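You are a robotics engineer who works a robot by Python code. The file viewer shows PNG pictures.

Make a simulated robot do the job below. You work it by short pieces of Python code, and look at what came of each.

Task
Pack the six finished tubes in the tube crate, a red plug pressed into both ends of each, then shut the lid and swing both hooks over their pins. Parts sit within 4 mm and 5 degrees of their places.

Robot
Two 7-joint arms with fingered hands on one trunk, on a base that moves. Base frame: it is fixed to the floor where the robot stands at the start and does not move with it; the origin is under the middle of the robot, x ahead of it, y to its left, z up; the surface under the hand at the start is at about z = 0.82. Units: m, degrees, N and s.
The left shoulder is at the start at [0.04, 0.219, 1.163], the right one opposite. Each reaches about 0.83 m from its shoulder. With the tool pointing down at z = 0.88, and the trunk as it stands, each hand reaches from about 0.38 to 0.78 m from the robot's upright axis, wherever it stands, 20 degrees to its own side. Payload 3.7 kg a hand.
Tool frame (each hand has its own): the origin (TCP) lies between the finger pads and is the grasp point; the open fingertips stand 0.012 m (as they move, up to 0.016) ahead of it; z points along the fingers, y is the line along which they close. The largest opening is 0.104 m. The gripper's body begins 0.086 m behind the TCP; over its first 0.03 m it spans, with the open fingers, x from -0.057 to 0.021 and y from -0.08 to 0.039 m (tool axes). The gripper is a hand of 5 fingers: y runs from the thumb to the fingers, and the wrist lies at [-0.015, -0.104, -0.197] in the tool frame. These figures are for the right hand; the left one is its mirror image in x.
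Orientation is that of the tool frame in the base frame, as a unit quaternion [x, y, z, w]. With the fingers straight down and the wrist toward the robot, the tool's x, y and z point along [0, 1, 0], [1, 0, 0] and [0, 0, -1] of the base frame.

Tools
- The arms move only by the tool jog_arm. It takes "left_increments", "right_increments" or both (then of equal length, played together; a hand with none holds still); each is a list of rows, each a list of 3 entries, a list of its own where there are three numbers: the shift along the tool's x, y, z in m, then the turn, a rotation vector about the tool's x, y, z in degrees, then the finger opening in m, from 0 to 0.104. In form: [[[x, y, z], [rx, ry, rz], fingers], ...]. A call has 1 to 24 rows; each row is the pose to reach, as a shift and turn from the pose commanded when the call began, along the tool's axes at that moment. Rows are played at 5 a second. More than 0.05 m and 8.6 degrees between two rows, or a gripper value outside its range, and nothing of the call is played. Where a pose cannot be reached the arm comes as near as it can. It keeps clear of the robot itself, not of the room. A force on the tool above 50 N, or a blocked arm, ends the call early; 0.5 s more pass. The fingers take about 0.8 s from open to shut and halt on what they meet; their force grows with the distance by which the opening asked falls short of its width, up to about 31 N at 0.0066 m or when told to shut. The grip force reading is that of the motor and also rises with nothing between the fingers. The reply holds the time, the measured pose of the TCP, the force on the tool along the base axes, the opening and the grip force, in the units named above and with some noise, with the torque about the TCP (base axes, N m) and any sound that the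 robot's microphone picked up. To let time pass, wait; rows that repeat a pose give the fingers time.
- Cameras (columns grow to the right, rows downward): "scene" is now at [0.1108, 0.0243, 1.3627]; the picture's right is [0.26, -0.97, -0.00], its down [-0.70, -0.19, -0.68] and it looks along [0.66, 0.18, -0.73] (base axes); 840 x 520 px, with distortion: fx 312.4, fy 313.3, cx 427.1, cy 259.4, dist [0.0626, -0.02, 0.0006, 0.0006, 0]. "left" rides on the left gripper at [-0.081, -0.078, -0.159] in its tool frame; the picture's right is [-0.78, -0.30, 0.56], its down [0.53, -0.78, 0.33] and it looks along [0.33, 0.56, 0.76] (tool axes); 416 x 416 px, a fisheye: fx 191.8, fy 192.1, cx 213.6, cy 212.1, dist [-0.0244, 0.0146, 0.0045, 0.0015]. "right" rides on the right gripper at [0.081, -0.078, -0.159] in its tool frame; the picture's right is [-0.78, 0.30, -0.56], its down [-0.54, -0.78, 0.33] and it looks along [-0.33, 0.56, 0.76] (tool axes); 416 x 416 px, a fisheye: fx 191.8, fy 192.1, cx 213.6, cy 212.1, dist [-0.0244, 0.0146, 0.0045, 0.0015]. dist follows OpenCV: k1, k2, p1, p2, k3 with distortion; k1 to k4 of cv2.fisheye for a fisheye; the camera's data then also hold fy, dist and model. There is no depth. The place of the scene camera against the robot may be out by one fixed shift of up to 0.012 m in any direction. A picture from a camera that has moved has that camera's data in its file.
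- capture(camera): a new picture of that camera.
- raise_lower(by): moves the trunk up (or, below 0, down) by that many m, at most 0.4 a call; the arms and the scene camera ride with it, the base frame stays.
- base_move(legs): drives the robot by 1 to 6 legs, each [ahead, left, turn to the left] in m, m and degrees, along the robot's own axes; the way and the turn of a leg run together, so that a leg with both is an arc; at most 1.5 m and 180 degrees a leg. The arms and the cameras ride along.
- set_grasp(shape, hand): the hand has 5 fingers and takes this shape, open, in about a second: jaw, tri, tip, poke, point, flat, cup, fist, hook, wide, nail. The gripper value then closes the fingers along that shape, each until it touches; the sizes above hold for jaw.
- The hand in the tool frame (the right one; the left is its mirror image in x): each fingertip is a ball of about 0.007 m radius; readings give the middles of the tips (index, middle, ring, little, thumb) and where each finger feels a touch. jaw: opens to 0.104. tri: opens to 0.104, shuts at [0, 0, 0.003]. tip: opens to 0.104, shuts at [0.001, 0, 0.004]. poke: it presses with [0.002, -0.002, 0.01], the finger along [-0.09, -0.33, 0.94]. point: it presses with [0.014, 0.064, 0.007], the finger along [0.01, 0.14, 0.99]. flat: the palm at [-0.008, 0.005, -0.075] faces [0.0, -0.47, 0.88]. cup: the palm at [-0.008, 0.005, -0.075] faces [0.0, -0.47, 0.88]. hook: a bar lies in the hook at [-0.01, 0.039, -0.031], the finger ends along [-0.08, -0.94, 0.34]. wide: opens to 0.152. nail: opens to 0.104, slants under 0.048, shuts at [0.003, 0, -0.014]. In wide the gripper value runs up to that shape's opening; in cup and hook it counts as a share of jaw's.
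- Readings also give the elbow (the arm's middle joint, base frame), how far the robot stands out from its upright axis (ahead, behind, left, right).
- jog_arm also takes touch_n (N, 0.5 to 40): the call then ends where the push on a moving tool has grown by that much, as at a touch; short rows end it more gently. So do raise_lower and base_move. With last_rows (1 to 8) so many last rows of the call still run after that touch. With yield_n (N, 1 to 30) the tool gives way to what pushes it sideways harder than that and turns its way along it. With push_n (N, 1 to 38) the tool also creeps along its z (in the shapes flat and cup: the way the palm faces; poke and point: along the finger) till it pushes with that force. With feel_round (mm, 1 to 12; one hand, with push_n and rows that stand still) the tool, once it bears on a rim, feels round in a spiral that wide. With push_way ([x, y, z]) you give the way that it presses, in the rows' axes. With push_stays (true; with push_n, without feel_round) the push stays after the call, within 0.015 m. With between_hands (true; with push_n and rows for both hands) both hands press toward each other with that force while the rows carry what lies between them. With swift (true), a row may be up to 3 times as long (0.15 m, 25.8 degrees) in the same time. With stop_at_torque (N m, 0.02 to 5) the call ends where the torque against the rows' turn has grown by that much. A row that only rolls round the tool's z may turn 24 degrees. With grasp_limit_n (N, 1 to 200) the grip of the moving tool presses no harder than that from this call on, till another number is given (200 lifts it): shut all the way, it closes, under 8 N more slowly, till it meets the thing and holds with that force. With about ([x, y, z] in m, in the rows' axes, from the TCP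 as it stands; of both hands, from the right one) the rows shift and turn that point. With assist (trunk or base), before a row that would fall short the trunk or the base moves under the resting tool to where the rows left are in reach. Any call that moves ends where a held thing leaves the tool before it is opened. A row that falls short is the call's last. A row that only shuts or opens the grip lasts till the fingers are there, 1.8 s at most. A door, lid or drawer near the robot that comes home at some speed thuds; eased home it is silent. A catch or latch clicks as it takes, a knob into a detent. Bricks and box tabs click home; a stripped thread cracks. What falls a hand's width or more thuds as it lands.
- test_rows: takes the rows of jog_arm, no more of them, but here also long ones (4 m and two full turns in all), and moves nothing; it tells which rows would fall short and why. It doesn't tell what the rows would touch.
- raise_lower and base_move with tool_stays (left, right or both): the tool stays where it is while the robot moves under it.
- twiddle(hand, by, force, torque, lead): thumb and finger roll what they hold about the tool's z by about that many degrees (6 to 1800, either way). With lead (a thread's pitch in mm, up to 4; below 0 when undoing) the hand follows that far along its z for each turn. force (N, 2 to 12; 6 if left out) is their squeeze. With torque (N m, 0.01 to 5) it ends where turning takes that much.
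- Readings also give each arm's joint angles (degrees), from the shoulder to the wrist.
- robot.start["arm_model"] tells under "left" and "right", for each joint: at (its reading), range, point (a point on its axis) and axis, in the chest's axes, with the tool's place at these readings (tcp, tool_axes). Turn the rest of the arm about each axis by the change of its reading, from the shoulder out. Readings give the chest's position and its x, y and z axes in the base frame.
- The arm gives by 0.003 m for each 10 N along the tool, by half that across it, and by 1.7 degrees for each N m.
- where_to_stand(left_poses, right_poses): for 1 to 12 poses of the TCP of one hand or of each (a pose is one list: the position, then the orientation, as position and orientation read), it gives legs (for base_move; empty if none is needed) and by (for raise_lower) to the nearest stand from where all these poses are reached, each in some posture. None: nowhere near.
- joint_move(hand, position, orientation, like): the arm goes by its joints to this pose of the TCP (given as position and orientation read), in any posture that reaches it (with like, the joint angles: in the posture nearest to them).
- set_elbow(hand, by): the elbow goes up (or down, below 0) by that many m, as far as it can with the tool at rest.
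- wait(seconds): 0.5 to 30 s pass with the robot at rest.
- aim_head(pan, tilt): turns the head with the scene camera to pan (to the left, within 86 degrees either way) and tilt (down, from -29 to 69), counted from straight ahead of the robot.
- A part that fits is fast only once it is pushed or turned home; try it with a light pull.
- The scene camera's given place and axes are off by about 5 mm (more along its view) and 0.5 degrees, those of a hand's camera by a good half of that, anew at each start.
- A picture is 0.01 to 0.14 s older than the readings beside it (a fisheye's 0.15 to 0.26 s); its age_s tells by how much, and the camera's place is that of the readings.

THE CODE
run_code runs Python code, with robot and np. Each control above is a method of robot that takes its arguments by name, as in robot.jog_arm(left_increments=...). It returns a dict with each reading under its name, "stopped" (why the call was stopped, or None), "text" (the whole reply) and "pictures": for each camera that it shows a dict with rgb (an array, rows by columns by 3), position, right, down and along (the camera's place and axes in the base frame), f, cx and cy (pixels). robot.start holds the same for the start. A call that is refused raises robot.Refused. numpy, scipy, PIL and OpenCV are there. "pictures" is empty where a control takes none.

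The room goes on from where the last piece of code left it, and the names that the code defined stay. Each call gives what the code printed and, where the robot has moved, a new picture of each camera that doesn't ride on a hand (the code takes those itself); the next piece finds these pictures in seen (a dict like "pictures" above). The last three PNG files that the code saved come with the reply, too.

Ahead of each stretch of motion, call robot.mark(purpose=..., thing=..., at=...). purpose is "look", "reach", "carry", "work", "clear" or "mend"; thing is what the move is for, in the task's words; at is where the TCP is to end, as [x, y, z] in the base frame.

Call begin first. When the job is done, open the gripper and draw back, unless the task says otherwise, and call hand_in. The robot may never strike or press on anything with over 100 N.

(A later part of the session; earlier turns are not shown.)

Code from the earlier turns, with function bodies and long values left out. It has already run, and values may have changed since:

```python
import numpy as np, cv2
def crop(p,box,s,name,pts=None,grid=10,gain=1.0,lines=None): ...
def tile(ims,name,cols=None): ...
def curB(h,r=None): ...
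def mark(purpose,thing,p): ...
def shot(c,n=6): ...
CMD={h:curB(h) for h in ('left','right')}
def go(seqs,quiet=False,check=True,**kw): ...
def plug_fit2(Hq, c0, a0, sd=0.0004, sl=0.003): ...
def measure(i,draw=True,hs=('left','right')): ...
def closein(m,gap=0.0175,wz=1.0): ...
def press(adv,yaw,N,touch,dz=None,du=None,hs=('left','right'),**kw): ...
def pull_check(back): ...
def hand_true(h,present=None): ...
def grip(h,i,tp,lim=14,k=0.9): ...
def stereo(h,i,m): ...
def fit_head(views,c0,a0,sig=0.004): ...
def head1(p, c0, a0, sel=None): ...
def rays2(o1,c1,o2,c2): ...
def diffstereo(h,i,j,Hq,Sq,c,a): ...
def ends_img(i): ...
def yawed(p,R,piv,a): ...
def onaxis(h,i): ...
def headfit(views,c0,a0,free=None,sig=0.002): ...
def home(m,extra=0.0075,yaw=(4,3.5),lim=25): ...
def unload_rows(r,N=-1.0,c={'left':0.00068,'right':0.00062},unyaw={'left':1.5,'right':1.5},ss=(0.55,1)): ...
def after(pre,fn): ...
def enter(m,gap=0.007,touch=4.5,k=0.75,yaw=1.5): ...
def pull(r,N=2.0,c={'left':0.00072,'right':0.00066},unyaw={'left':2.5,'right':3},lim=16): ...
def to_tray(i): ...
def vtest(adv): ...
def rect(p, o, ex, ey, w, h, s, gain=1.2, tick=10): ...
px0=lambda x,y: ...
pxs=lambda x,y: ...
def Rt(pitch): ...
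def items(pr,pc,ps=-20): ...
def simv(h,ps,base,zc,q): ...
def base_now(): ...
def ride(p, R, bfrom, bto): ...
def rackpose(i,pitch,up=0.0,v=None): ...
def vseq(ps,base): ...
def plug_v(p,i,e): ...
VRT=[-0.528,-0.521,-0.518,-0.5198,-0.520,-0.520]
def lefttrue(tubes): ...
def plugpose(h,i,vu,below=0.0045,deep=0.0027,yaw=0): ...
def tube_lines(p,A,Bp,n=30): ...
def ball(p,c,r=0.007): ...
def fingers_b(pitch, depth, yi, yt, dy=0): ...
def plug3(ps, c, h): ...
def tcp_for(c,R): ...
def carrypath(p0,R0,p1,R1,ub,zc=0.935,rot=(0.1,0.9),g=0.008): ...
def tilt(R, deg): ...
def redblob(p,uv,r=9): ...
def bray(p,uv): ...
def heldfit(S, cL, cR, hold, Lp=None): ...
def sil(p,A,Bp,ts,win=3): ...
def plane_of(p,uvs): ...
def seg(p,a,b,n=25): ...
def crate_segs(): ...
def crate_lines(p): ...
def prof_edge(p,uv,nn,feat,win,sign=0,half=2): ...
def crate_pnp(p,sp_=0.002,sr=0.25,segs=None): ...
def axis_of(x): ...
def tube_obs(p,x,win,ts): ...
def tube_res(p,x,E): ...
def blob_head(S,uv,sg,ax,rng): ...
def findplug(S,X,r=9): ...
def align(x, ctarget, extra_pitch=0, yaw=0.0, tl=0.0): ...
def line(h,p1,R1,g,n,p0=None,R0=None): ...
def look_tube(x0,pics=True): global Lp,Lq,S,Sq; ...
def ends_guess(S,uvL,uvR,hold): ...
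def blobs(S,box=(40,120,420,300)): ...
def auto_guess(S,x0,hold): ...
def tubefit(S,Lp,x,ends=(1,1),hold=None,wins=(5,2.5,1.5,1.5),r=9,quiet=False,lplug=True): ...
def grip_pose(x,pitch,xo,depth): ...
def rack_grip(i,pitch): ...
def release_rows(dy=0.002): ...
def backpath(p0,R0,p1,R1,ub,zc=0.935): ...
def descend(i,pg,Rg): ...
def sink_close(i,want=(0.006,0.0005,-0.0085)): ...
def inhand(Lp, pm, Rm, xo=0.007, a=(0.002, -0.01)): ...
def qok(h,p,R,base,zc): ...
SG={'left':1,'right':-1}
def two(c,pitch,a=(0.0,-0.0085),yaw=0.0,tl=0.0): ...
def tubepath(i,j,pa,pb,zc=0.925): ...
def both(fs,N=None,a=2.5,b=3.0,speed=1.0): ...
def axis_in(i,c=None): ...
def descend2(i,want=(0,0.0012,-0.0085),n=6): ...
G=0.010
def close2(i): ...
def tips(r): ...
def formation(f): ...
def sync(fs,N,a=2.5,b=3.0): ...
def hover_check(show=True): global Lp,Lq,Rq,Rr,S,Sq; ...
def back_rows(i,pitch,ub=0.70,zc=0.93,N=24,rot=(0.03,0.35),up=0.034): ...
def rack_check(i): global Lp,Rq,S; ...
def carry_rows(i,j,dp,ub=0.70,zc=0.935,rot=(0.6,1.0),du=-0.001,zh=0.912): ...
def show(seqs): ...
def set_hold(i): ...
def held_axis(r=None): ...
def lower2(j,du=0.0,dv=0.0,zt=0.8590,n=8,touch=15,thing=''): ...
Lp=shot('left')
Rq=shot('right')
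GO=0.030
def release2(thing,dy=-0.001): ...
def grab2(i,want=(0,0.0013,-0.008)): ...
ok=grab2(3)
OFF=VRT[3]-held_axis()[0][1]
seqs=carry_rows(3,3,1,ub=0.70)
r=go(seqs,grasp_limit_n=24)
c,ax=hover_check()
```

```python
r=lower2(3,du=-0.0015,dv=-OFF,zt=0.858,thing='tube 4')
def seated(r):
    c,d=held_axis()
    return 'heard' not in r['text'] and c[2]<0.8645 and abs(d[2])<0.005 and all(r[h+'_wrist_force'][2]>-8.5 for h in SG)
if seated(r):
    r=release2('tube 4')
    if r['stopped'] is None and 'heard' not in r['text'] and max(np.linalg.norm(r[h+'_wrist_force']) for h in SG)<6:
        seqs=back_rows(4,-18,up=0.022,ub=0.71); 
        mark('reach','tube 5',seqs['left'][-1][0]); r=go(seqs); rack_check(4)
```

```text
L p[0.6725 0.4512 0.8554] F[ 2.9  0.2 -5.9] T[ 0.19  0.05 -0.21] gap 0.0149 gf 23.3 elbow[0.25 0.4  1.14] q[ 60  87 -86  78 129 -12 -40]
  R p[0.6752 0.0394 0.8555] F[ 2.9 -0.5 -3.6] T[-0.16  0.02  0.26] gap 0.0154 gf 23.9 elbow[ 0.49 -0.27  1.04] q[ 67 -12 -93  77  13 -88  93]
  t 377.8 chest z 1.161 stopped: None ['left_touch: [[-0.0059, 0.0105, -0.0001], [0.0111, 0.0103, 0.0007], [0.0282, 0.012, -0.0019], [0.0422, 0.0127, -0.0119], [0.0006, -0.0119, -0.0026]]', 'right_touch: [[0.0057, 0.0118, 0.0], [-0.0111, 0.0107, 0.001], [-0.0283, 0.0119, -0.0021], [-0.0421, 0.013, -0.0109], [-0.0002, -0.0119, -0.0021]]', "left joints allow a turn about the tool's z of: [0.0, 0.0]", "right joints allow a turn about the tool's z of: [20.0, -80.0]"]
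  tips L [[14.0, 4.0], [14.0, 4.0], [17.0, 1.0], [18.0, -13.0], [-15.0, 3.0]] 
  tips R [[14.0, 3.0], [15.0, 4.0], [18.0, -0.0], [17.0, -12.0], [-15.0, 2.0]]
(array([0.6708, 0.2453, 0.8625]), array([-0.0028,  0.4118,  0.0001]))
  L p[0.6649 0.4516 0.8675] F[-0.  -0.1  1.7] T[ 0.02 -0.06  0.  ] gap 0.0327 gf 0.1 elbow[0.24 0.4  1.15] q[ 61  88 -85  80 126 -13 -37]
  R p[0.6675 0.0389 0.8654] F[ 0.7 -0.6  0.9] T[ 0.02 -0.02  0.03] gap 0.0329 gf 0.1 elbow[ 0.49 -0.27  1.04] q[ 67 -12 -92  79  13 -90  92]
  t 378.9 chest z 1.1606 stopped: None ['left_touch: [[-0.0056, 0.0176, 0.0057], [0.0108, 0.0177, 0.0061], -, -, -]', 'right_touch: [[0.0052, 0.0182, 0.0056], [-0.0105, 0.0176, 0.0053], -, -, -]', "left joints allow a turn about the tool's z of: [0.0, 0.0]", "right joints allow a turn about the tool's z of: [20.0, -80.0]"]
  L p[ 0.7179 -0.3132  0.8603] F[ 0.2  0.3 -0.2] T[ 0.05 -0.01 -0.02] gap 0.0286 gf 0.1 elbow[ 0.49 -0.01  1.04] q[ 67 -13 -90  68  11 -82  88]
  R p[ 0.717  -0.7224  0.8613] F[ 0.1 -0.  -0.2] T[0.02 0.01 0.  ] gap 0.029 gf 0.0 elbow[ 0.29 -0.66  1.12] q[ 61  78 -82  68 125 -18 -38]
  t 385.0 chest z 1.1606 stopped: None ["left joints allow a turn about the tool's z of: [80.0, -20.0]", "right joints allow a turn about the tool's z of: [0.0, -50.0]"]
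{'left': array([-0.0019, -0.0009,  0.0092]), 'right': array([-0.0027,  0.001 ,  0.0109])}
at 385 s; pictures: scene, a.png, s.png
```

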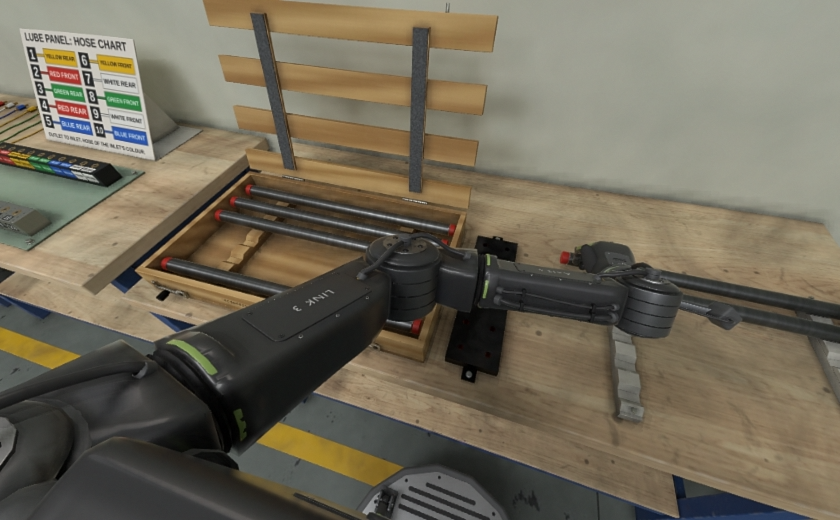

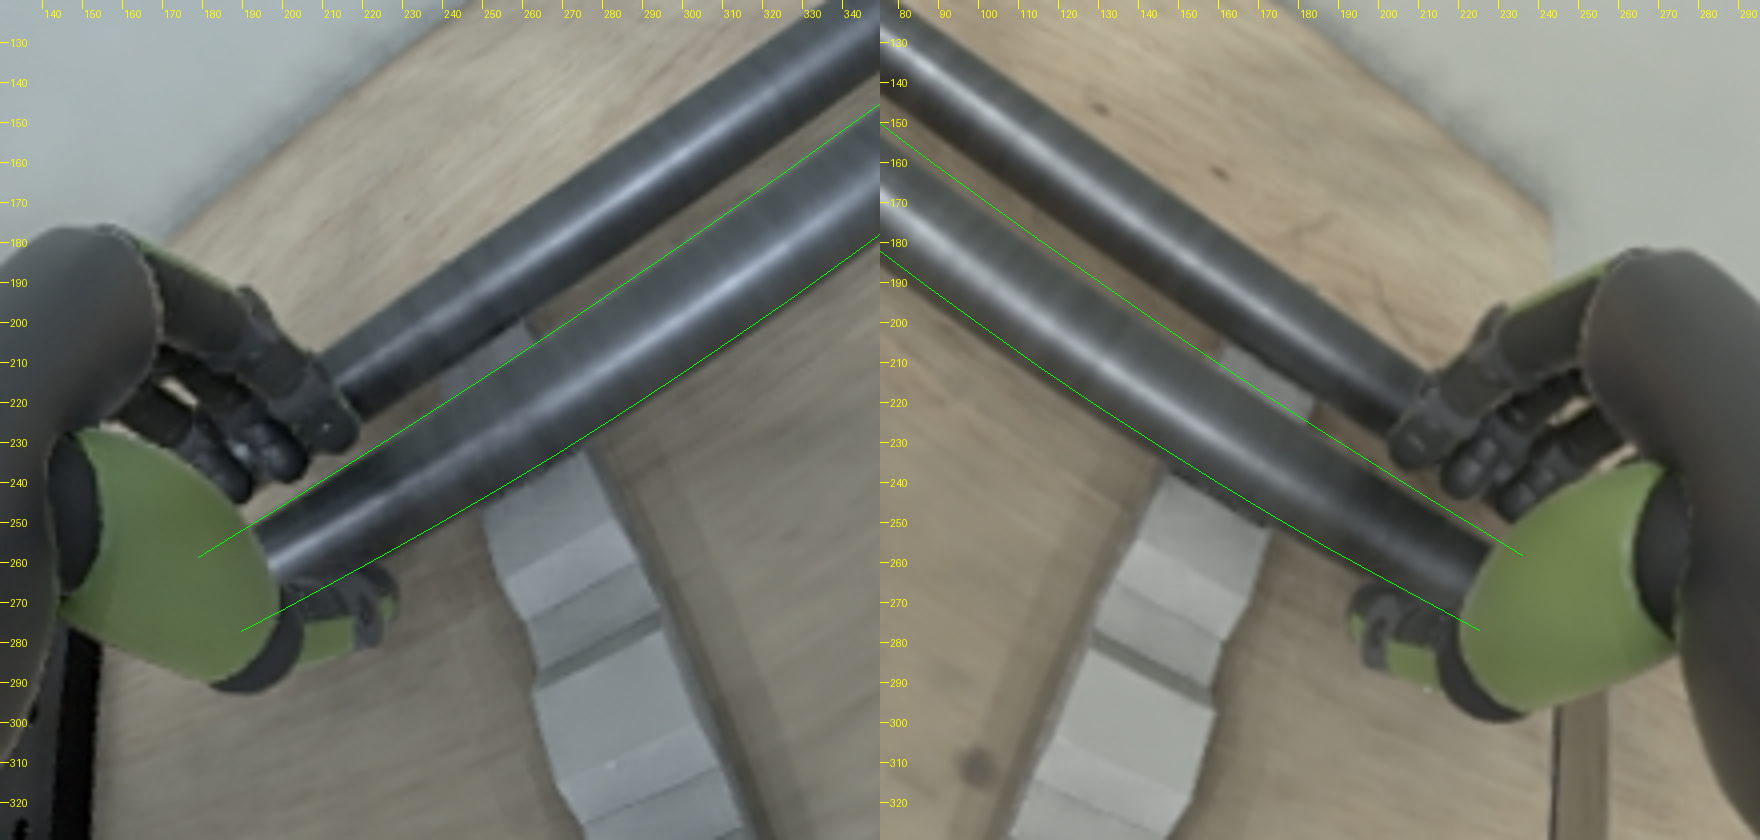

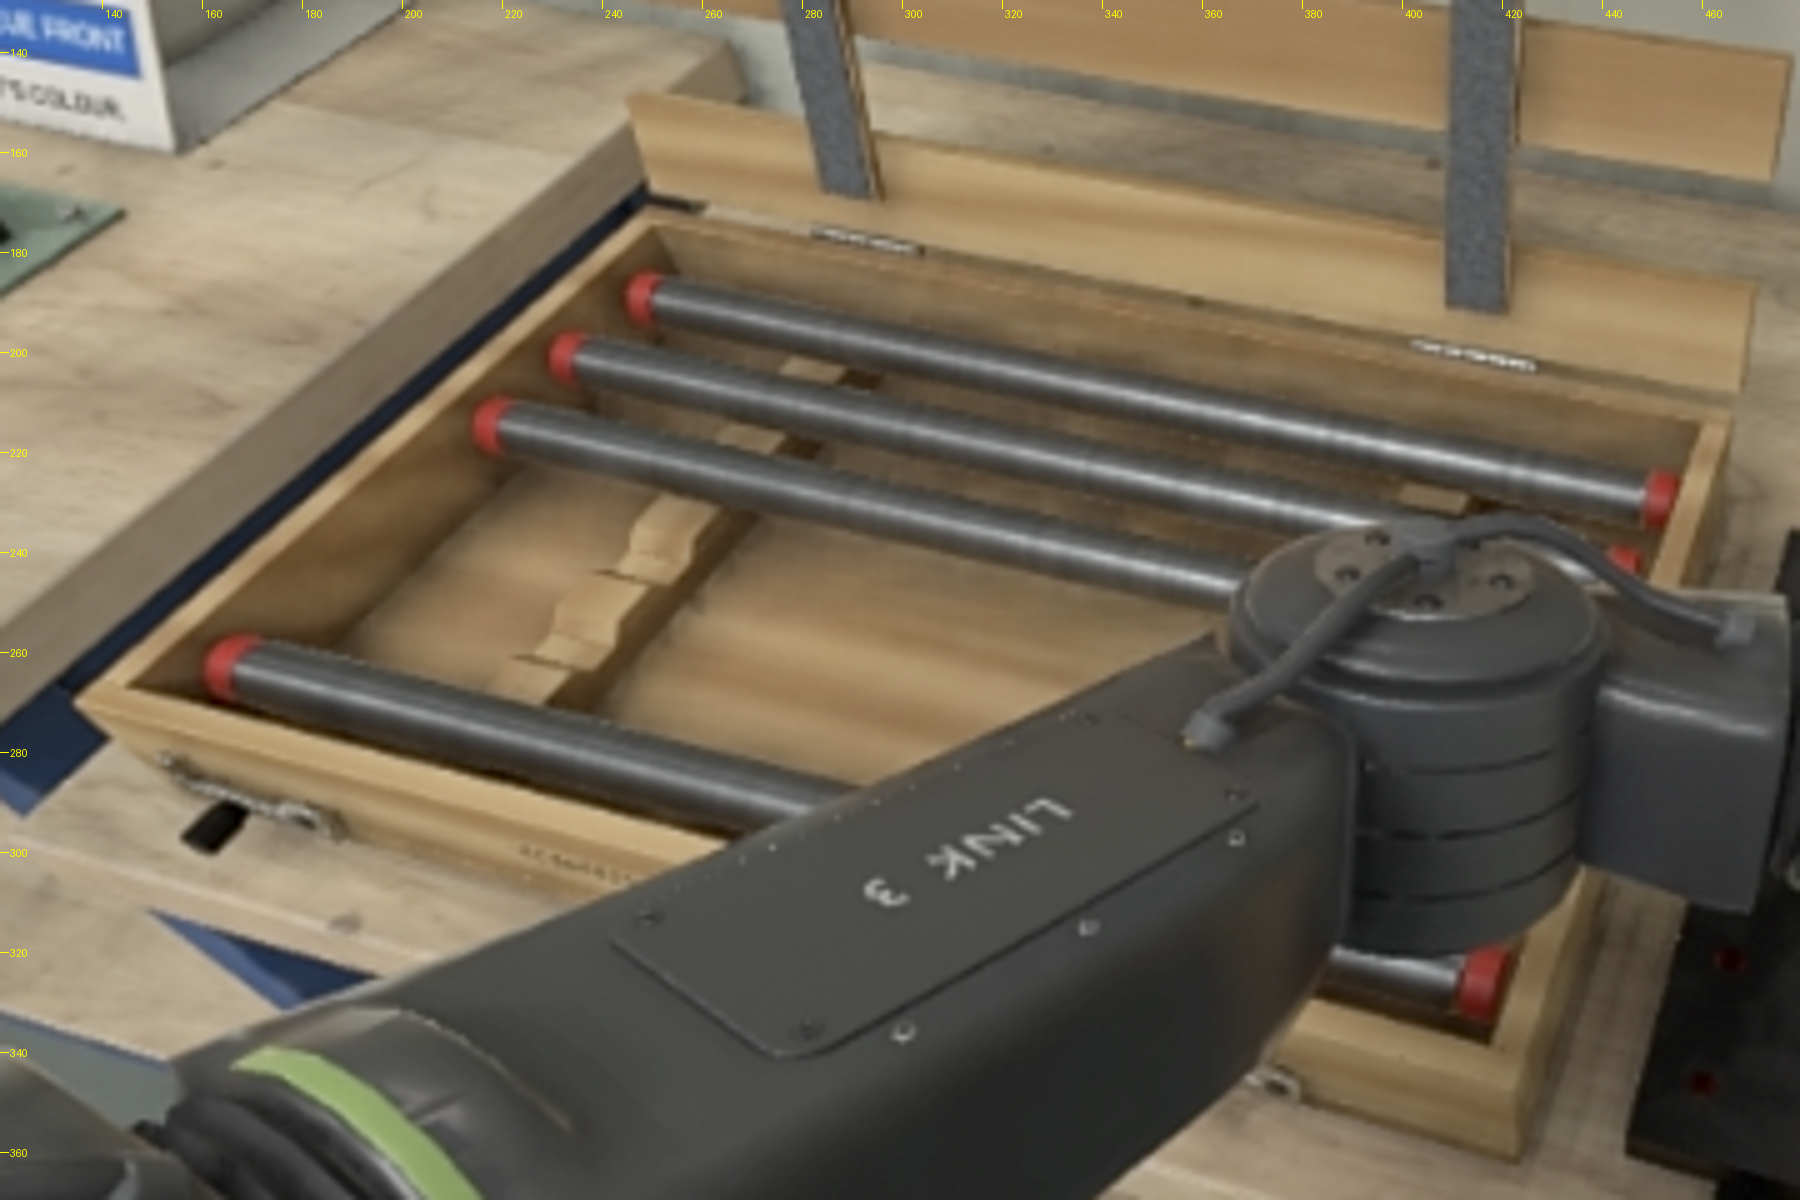

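```python
ok=grab2(4); print(ok)
if ok:
    set_hold(4); OFF=VRT[4]-held_axis()[0][1]
    seqs=carry_rows(4,2,4,ub=0.70); show(seqs)
    mark('carry','tube 5',seqs['left'][-1][0])
    r=go(seqs,grasp_limit_n=24); tips(r)
    c,ax=hover_check(); print('tube centre v by the hands',c[1]+OFF, [(CMD[h][0]-curB(h)[0]).round(4) for h in SG])
```

```text
L p[ 0.7208 -0.3169  0.8438] F[5.1 0.3 0.3] T[ 0.04  0.02 -0.1 ] gap 0.0191 gf 6.6 elbow[ 0.49 -0.01  1.03] q[ 65 -14 -90  65  10 -80  88]
  R p[ 0.7233 -0.725   0.8445] F[ 2.9 -0.8 -0.5] T[-0.08 -0.03  0.06] gap 0.0199 gf 6.9 elbow[ 0.3  -0.66  1.11] q[ 57  75 -78  64 130 -18 -45]
  t 387.3 chest z 1.16 stopped: None ['left_touch: [[-0.0071, 0.0132, 0.0021], [0.0106, 0.0129, 0.0018], [0.028, 0.0139, -0.0011], [0.0428, 0.0119, -0.0097], [0.0003, -0.0123, 0.0011]]', 'right_touch: [[0.006, 0.0116, 0.0021], [-0.0111, 0.0117, 0.0008], [-0.0279, 0.0128, -0.0014], [-0.0421, 0.0122, -0.0106], [-0.0001, -0.0124, -0.0002]]', "left joints allow a turn about the tool's z of: [70.0, -10.0]", "right joints allow a turn about the tool's z of: [0.0, -40.0]"]
  tips L [[17.0, 5.0], [19.0, 5.0], [19.0, 1.0], [17.0, -12.0], [-17.0, 3.0]] 
  tips R [[16.0, 4.0], [16.0, 4.0], [18.0, -1.0], [17.0, -12.0], [-18.0, 2.0]]
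{'left': array([ 0.0019,  0.0015, -0.0074]), 'right': array([-0.    ,  0.0003, -0.0071])}
True
[[ 0.719 -0.317  0.848  0.001]
 [ 0.719 -0.317  0.851  0.003]
 [ 0.719 -0.317  0.861  0.01 ]
 [ 0.718 -0.315  0.886  0.025]
 [ 0.716 -0.298  0.921  0.039]
 [ 0.713 -0.257  0.935  0.044]
 [ 0.71  -0.213  0.939  0.044]
 [ 0.686  0.053  0.937  0.044]
 [ 0.648  0.316  0.932  0.044]
 [ 0.639  0.36   0.931  0.044]
 [ 0.63   0.403  0.928  0.044]
 [ 0.622  0.435  0.922  0.034]
 [ 0.62   0.445  0.912  0.015]
 [ 0.62   0.445  0.91   0.002]]
every row is in reach
left [ 3.  9.  3. 10. 26.  9. 26.] [ 56.1  97.7 -77.5  88.6 116.8 -19.6 -25.9   0.    0.2   0.4   1.2]
right [ 5.  8.  3. 11. 18.  8. 20.] [  68.2  -12.6  -87.3   88.3   16.9 -100.9   90.1    0.     0.5   -0.3    1. ]
  L p[0.6212 0.4439 0.9101] F[  0.3  -0.7 -11.1] T[ 0.19 -0.01 -0.17] gap 0.0159 gf 23.4 elbow[0.19 0.4  1.17] q[ 64  98 -83  92 106 -21 -16]
  R p[0.6221 0.0349 0.9062] F[ 0.5  1.5 -9.2] T[-0.1   0.03  0.13] gap 0.014 gf 19.1 elbow[ 0.51 -0.28  1.06] q[  72  -11  -90   91   21 -100   94]
  t 393.4 chest z 1.1594 stopped: None ['left_touch: [[-0.0071, 0.01, 0.0024], [0.0121, 0.0126, 0.0014], [0.0275, 0.0124, -0.0012], [0.0412, 0.0122, -0.0102], [0.0008, -0.0125, 0.0013]]', 'right_touch: [[0.0063, 0.0109, 0.002], [-0.0109, 0.0107, 0.0017], [-0.0275, 0.0122, -0.0003], [-0.0429, 0.0112, -0.0102], [0.0002, -0.0142, 0.0006]]', "left joints allow a turn about the tool's z of: [0.0, 0.0]", "right joints allow a turn about the tool's z of: [30.0, -160.0]"]
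  tips L [[14.0, 4.0], [16.0, 5.0], [17.0, -0.0], [15.0, -12.0], [-17.0, 3.0]] 
  tips R [[14.0, 4.0], [15.0, 4.0], [18.0, -0.0], [14.0, -12.0], [-18.0, 2.0]]
scene corr [-1.8  0.3 -0.1] 190 hands give centre [0.6196 0.2394 0.9131] yaw,tilt [0.13 0.58]
 end 1 hidden
 end -1 hidden
  left true-read [0.2 1.2 0.7] 89
  right true-read [0.6 0.1 1.1] 90
tube centre v by the hands 0.2403410933279256 [array([-0.0009,  0.0013, -0.0002]), array([ 0.0006, -0.0006,  0.0025])]
at 393 s; pictures: scene
```

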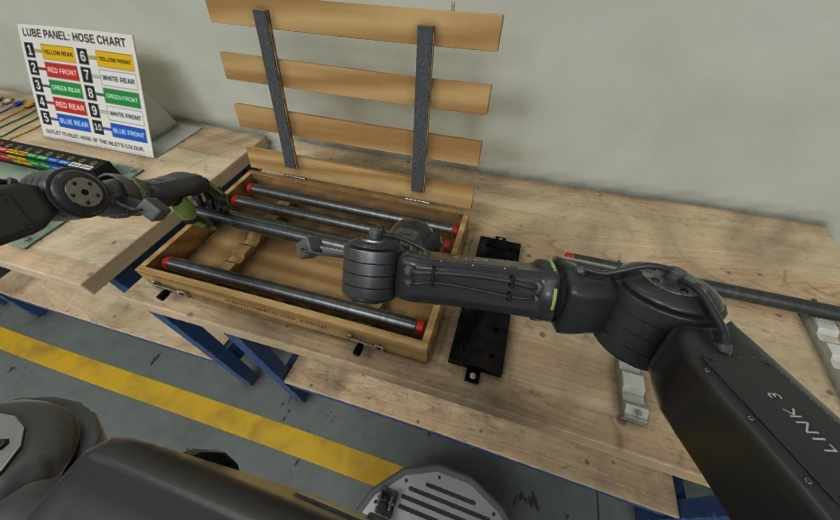

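```python
r=lower2(2,du=-0.001,dv=-OFF-0.0008,zt=0.858,thing='tube 5')
if seated(r):
    r=release2('tube 5',dy=0.0)
    if r['stopped'] is None and 'heard' not in r['text'] and max(np.linalg.norm(r[h+'_wrist_force']) for h in SG)<6:
        seqs=back_rows(5,-20,up=0.022,ub=0.72,rot=(0.5,0.95)); show(seqs)
        mark('reach','tube 6',seqs['left'][-1][0]); r=go(seqs); rack_check(5)
```

```text
L p[0.6243 0.4471 0.8537] F[ 3.1 -2.7 -5.1] T[ 0.19  0.03 -0.26] gap 0.016 gf 23.5 elbow[0.22 0.4  1.16] q[ 63  94 -91  86 122 -12 -32]
  R p[0.6254 0.0389 0.857 ] F[ 2.1  4.2 -7.2] T[-0.19  0.06  0.22] gap 0.0142 gf 20.5 elbow[ 0.49 -0.28  1.03] q[ 64 -11 -92  86  14 -96  93]
  t 396.3 chest z 1.1604 stopped: None ['left_touch: [[-0.0059, 0.0119, 0.0011], [0.0108, 0.0121, 0.0012], [0.027, 0.0134, -0.0011], [0.0432, 0.0117, -0.0114], [-0.0002, -0.0135, -0.0006]]', 'right_touch: [[0.0061, 0.0109, 0.0022], [-0.0112, 0.0105, 0.0015], [-0.0274, 0.0114, -0.0018], [-0.0415, 0.0113, -0.0101], [0.0001, -0.0131, 0.0005]]', "left joints allow a turn about the tool's z of: [0.0, 0.0]", "right joints allow a turn about the tool's z of: [20.0, -160.0]"]
  tips L [[15.0, 4.0], [16.0, 5.0], [18.0, 0.0], [16.0, -13.0], [-16.0, 3.0]] 
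  tips R [[14.0, 4.0], [15.0, 4.0], [18.0, -0.0], [15.0, -12.0], [-17.0, 3.0]]
(array([0.6228, 0.243 , 0.8603]), array([-0.0011,  0.4082, -0.003 ]))
  L p[0.6189 0.4471 0.862 ] F[0.4 0.6 0.7] T[-0.03  0.03  0.01] gap 0.0302 gf 0.1 elbow[0.21 0.4  1.17] q[ 63  95 -90  87 121 -13 -32]
  R p[0.6212 0.0374 0.8663] F[ 0.2  0.1 -0.1] T[-0.02 -0.01  0.  ] gap 0.0301 gf 0.1 elbow[ 0.49 -0.27  1.03] q[ 65 -12 -91  87  14 -97  93]
  t 398.9 chest z 1.1595 stopped: None ['left_touch: [[-0.0064, 0.0172, 0.0037], [0.0107, 0.0175, 0.0041], [0.0273, 0.0163, 0.0014], -, -]', "left joints allow a turn about the tool's z of: [0.0, 0.0]", "right joints allow a turn about the tool's z of: [20.0, -160.0]"]
[[ 0.618  0.448  0.873  0.008]
 [ 0.613  0.446  0.893  0.02 ]
 [ 0.613  0.428  0.918  0.031]
 [ 0.624  0.389  0.928  0.041]
 [ 0.636  0.349  0.931  0.042]
 [ 0.647  0.309  0.932  0.042]
 [ 0.657  0.269  0.932  0.042]
 [ 0.71   0.025  0.929  0.042]
 [ 0.746 -0.222  0.916  0.042]
 [ 0.751 -0.263  0.909  0.042]
 [ 0.756 -0.299  0.897  0.039]
 [ 0.761 -0.314  0.876  0.026]
 [ 0.764 -0.315  0.865  0.012]
 [ 0.765 -0.315  0.864  0.001]]
every row is in reach
left [ 3.  8.  6. 11. 19.  7. 21.] [ 65.6 -17.7 -84.   52.7   7.1 -72.   82.2   0.    0.5  -0.    1. ]
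right [ 6.  8.  7. 11. 18.  7. 21.] [ 52.2  65.1 -58.8  50.9 116.5 -26.6 -42.8   0.    0.3  -0.6   1.1]
  L p[ 0.7649 -0.3148  0.86  ] F[-0.7  0.3 -0.8] T[-0.02  0.   -0.02] gap 0.0287 gf 0.0 elbow[ 0.49 -0.03  1.05] q[ 69 -16 -89  55  12 -73  86]
  R p[ 0.7646 -0.7241  0.8651] F[ 0.5 -0.5 -1. ] T[-0.01  0.01  0.02] gap 0.03 gf 0.1 elbow[ 0.33 -0.65  1.09] q[ 59  69 -72  56 123 -22 -42]
  t 405.1 chest z 1.1588 stopped: None ["left joints allow a turn about the tool's z of: [70.0, -10.0]", "right joints allow a turn about the tool's z of: [0.0, -30.0]"]
{'left': array([-0.0003,  0.0018,  0.0099]), 'right': array([-0.0009,  0.0016,  0.0153])}
at 405 s; pictures: scene, a.png, s.png
```

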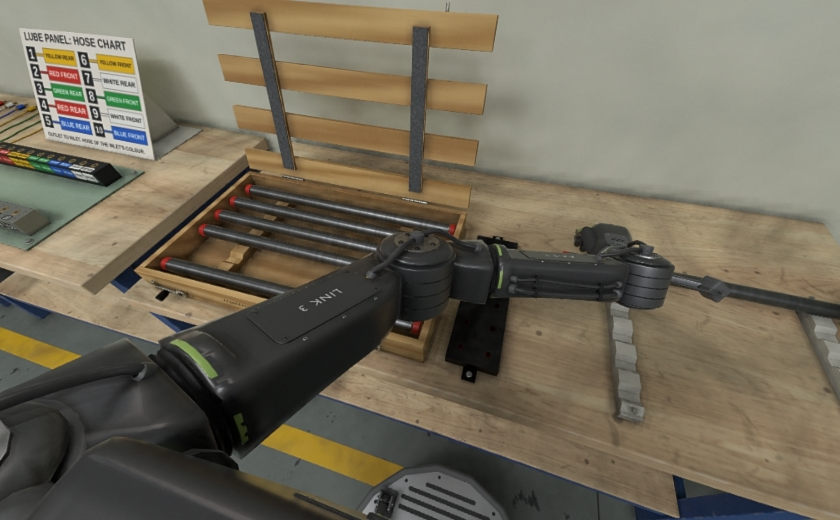

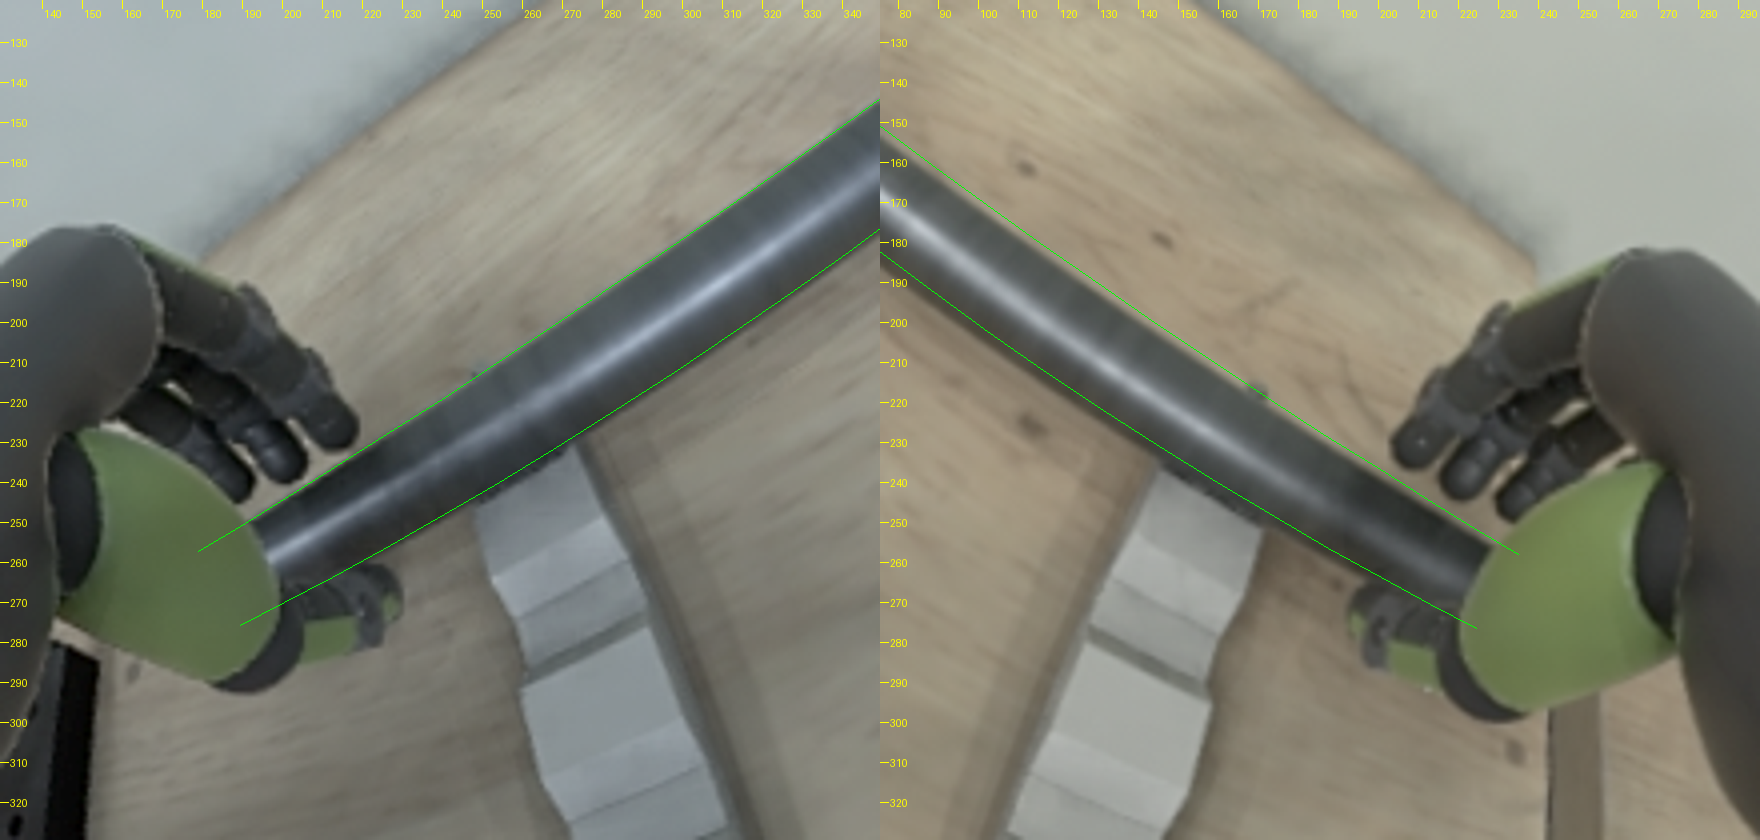

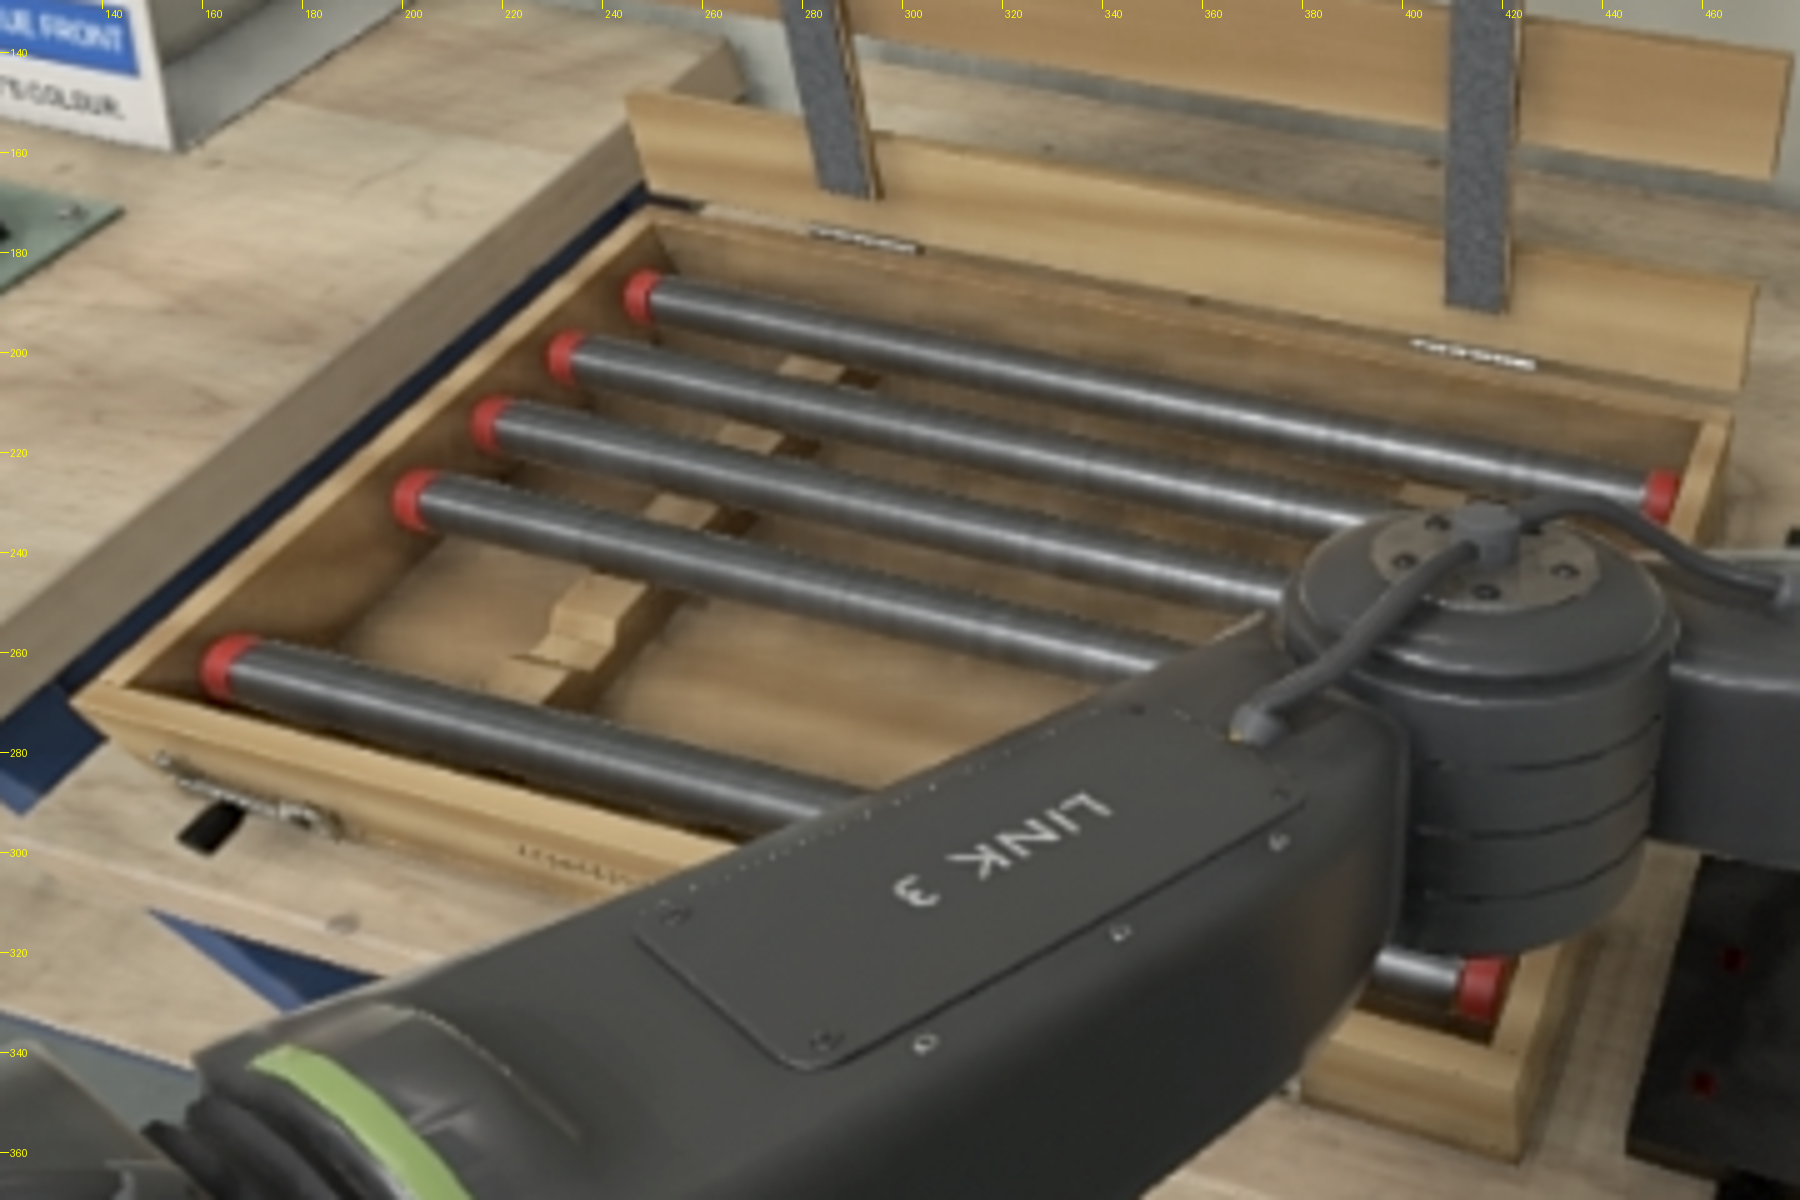

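```python
ok=grab2(5,want=(0,0.0008,-0.009)); print(ok)
if ok:
    set_hold(5); OFF=VRT[5]-held_axis()[0][1]
    seqs=carry_rows(5,1,12,ub=0.70,rot=(0.15,0.8),du=0.0); show(seqs)
    mark('carry','tube 6',seqs['left'][-1][0])
    r=go(seqs,grasp_limit_n=24); tips(r)
    c,ax=hover_check(); print('tube centre v by the hands',c[1]+OFF, [(CMD[h][0]-curB(h)[0]).round(4) for h in SG])
    tile([crop(Lp,(130,150,330,350),4,None,gain=1.4,grid=20),crop(Rq,(96,150,296,350),4,None,gain=1.4,grid=20)],'a.png')
```

```text
L p[ 0.7749 -0.3141  0.8422] F[ 2.6  0.9 -1.5] T[ 0.1   0.   -0.06] gap 0.017 gf 6.8 elbow[ 0.49 -0.04  1.05] q[ 67 -18 -90  50  11 -69  86]
  R p[ 0.7746 -0.7256  0.8393] F[1.6 0.4 0. ] T[-0.11 -0.02  0.08] gap 0.0171 gf 6.5 elbow[ 0.35 -0.63  1.08] q[ 56  64 -68  49 127 -23 -50]
  t 407.6 chest z 1.159 stopped: None ['left_touch: [[-0.0058, 0.0096, 0.0009], [0.011, 0.0111, 0.0003], [0.0286, 0.0123, -0.002], [0.043, 0.0111, -0.0099], [-0.0005, -0.0144, -0.0006]]', 'right_touch: [[0.0071, 0.0115, -0.0006], [-0.0113, 0.0112, 0.0], [-0.0271, 0.012, -0.0021], [-0.0435, 0.0127, -0.0112], [-0.0002, -0.0123, -0.0031]]', "left joints allow a turn about the tool's z of: [60.0, 0.0]", "right joints allow a turn about the tool's z of: [0.0, -20.0]"]
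  tips L [[14.0, 4.0], [16.0, 4.0], [17.0, 0.0], [15.0, -12.0], [-17.0, 3.0]] 
  tips R [[15.0, 4.0], [16.0, 3.0], [17.0, 0.0], [18.0, -12.0], [-16.0, 3.0]]
{'left': array([-0.0008, -0.0016, -0.0103]), 'right': array([ 0.0006,  0.0011, -0.0124])}
True
[[ 0.772 -0.315  0.847  0.001]
 [ 0.772 -0.315  0.85   0.003]
 [ 0.772 -0.315  0.861  0.011]
 [ 0.771 -0.313  0.886  0.026]
 [ 0.764 -0.296  0.921  0.04 ]
 [ 0.753 -0.254  0.935  0.045]
 [ 0.743 -0.21   0.939  0.045]
 [ 0.687  0.056  0.937  0.045]
 [ 0.618  0.319  0.932  0.045]
 [ 0.604  0.362  0.93   0.045]
 [ 0.589  0.405  0.927  0.045]
 [ 0.577  0.437  0.922  0.034]
 [ 0.573  0.447  0.911  0.015]
 [ 0.573  0.447  0.909  0.002]]
every row is in reach
left [ 2.  9.  4. 13. 16.  7. 18.] [ 60.9 103.2 -81.7  93.1 112.3 -26.  -22.    0.    0.2   0.4   1.2]
right [ 4.  8.  4. 13. 17.  8. 22.] [  77.3  -14.   -94.4   93.    34.  -101.6  102.4    0.     0.5   -0.3    1.1]
  L p[0.5695 0.4492 0.9094] F[ -0.2   1.9 -11.1] T[ 0.1  -0.07 -0.11] gap 0.0141 gf 19.1 elbow[0.16 0.39 1.19] q[ 67 104 -86  96 107 -27 -18]
  R p[0.5714 0.0387 0.9053] F[-0.3 -2.5 -9.1] T[-0.   -0.02  0.25] gap 0.0131 gf 16.1 elbow[ 0.51 -0.27  1.08] q[  74  -13  -92   95   31 -103  100]
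  t 412.9 chest z 1.1604 stopped: None ['left_touch: [[-0.0053, 0.0106, 0.0011], [0.0096, 0.0094, 0.0008], [0.0275, 0.0103, -0.002], [0.0416, 0.0117, -0.0111], [0.0, -0.0137, -0.0009]]', 'right_touch: [[0.0046, 0.0111, -0.0013], [-0.0115, 0.0108, 0.0003], [-0.0259, 0.0113, -0.0019], [-0.043, 0.0131, -0.0111], [0.0007, -0.0128, -0.0027]]', "left joints allow a turn about the tool's z of: [150.0, 0.0]", "right joints allow a turn about the tool's z of: [30.0, -170.0]"]
  tips L [[14.0, 4.0], [14.0, 3.0], [16.0, -0.0], [16.0, -13.0], [-17.0, 3.0]] 
  tips R [[12.0, 4.0], [14.0, 4.0], [16.0, 0.0], [16.0, -11.0], [-15.0, 3.0]]
scene corr [-1.8  0.2  0.2] 198 hands give centre [0.5684 0.2439 0.916 ] yaw,tilt [0.24 0.32]
 end 1 hidden
 end -1 hidden
  left true-read [ 1.6  1.3 -0.5] 84
  right true-read [ 0.1 -0.  -2.2] 108
tube centre v by the hands 0.24381558582347224 [array([ 0.0036, -0.0024, -0.0002]), array([ 0.0025, -0.0027, -0.0015])]
at 413 s; pictures: scene, a.png
```

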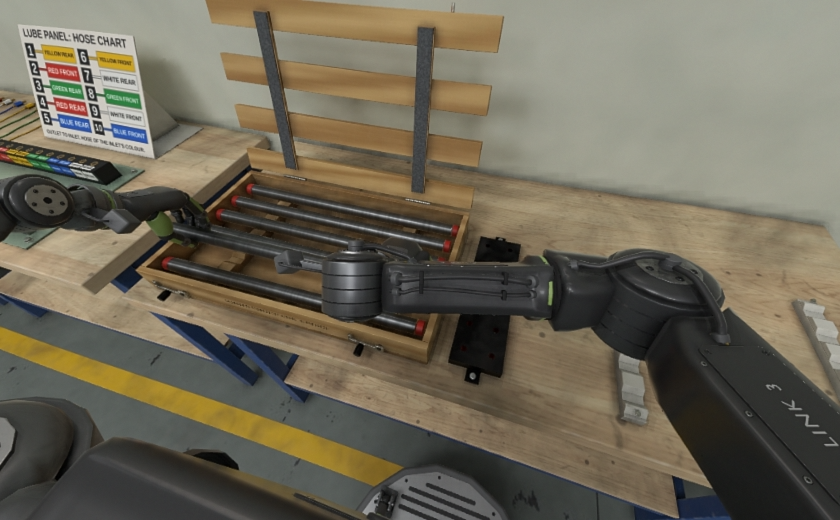

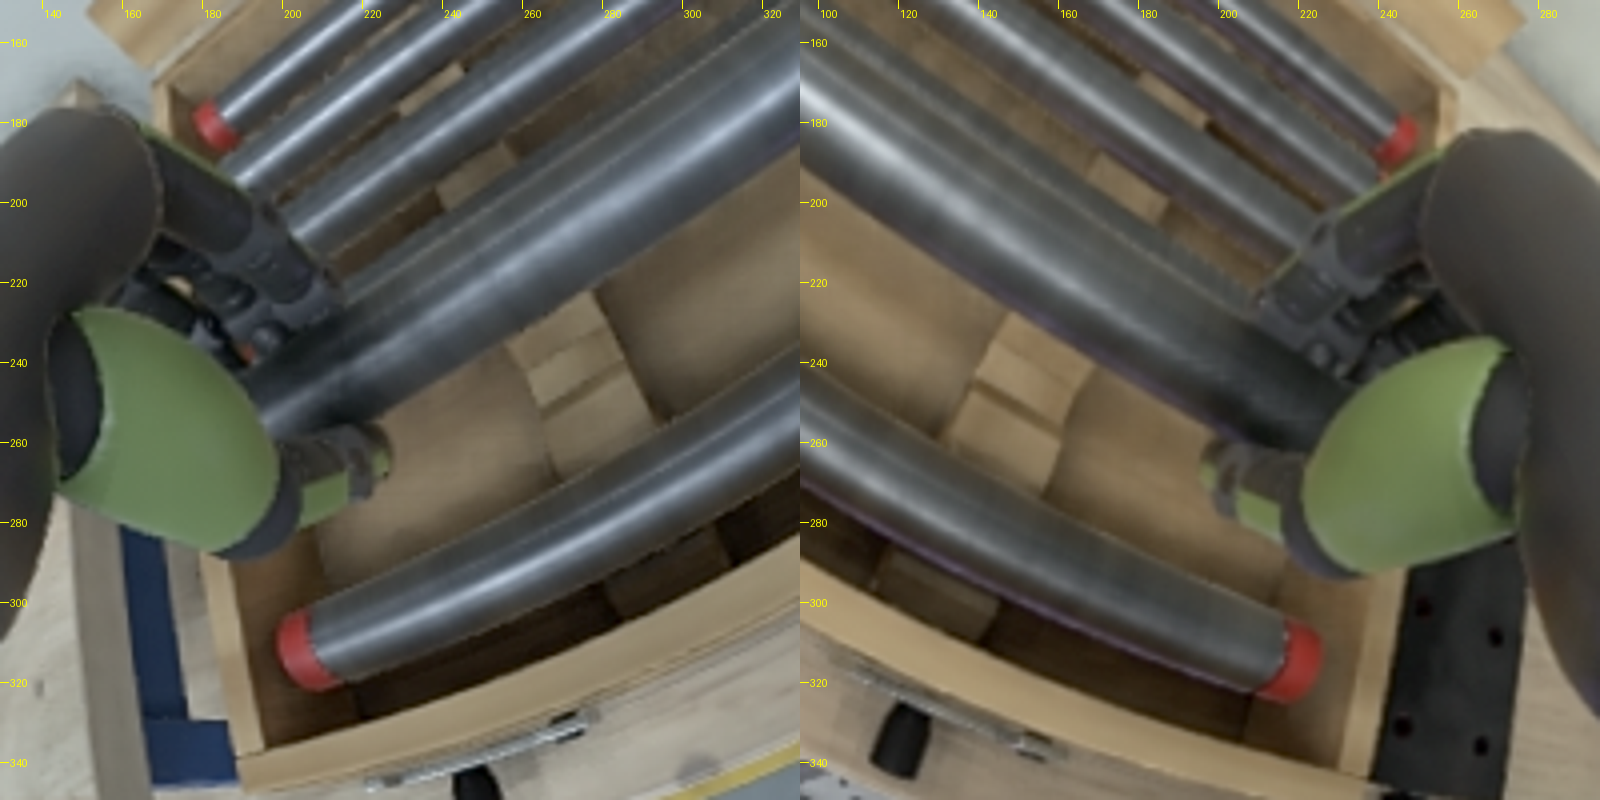

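```python
HV=[(Lp,Rq)]
r=lower2(1,du=-0.0012,dv=-OFF,zt=0.858,thing='tube 6')
Lp=shot('left'); Rq=shot('right'); HV.append((Lp,Rq))
tile([crop(Lp,(130,150,350,370),4,None,gain=1.4,grid=20),crop(Rq,(76,150,296,370),4,None,gain=1.4,grid=20)],'a.png')
```

```text
L p[0.5758 0.4508 0.8521] F[-0.7  3.1 -1.3] T[ 0.17 -0.01 -0.17] gap 0.0142 gf 21.0 elbow[0.19 0.4  1.18] q[ 66  99 -94  91 114 -18 -26]
  R p[0.5755 0.0422 0.85  ] F[-2.8 -4.4 -2.5] T[-0.06  0.    0.16] gap 0.0137 gf 17.6 elbow[ 0.49 -0.27  1.03] q[  64  -13  -94   90   20 -100   97]
  t 416.0 chest z 1.1608 stopped: None ['left_touch: [[-0.0055, 0.0099, -0.0007], [0.0118, 0.0103, 0.0005], [0.0268, 0.0112, -0.0006], [0.0416, 0.0132, -0.011], [0.0001, -0.0132, -0.0017]]', 'right_touch: [[0.0055, 0.0114, -0.001], [-0.0107, 0.0103, -0.0003], [-0.0277, 0.0124, -0.0029], [-0.0428, 0.0133, -0.012], [0.0009, -0.0116, -0.0038]]', "left joints allow a turn about the tool's z of: [0.0, 0.0]", "right joints allow a turn about the tool's z of: [20.0, -160.0]"]
  tips L [[14.0, 4.0], [14.0, 3.0], [16.0, 1.0], [16.0, -13.0], [-16.0, 3.0]] 
  tips R [[13.0, 4.0], [14.0, 4.0], [16.0, 0.0], [17.0, -13.0], [-14.0, 3.0]]
(array([0.5736, 0.2465, 0.8597]), array([0.0005, 0.4086, 0.0003]))
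at 416 s; pictures: scene, a.png
```

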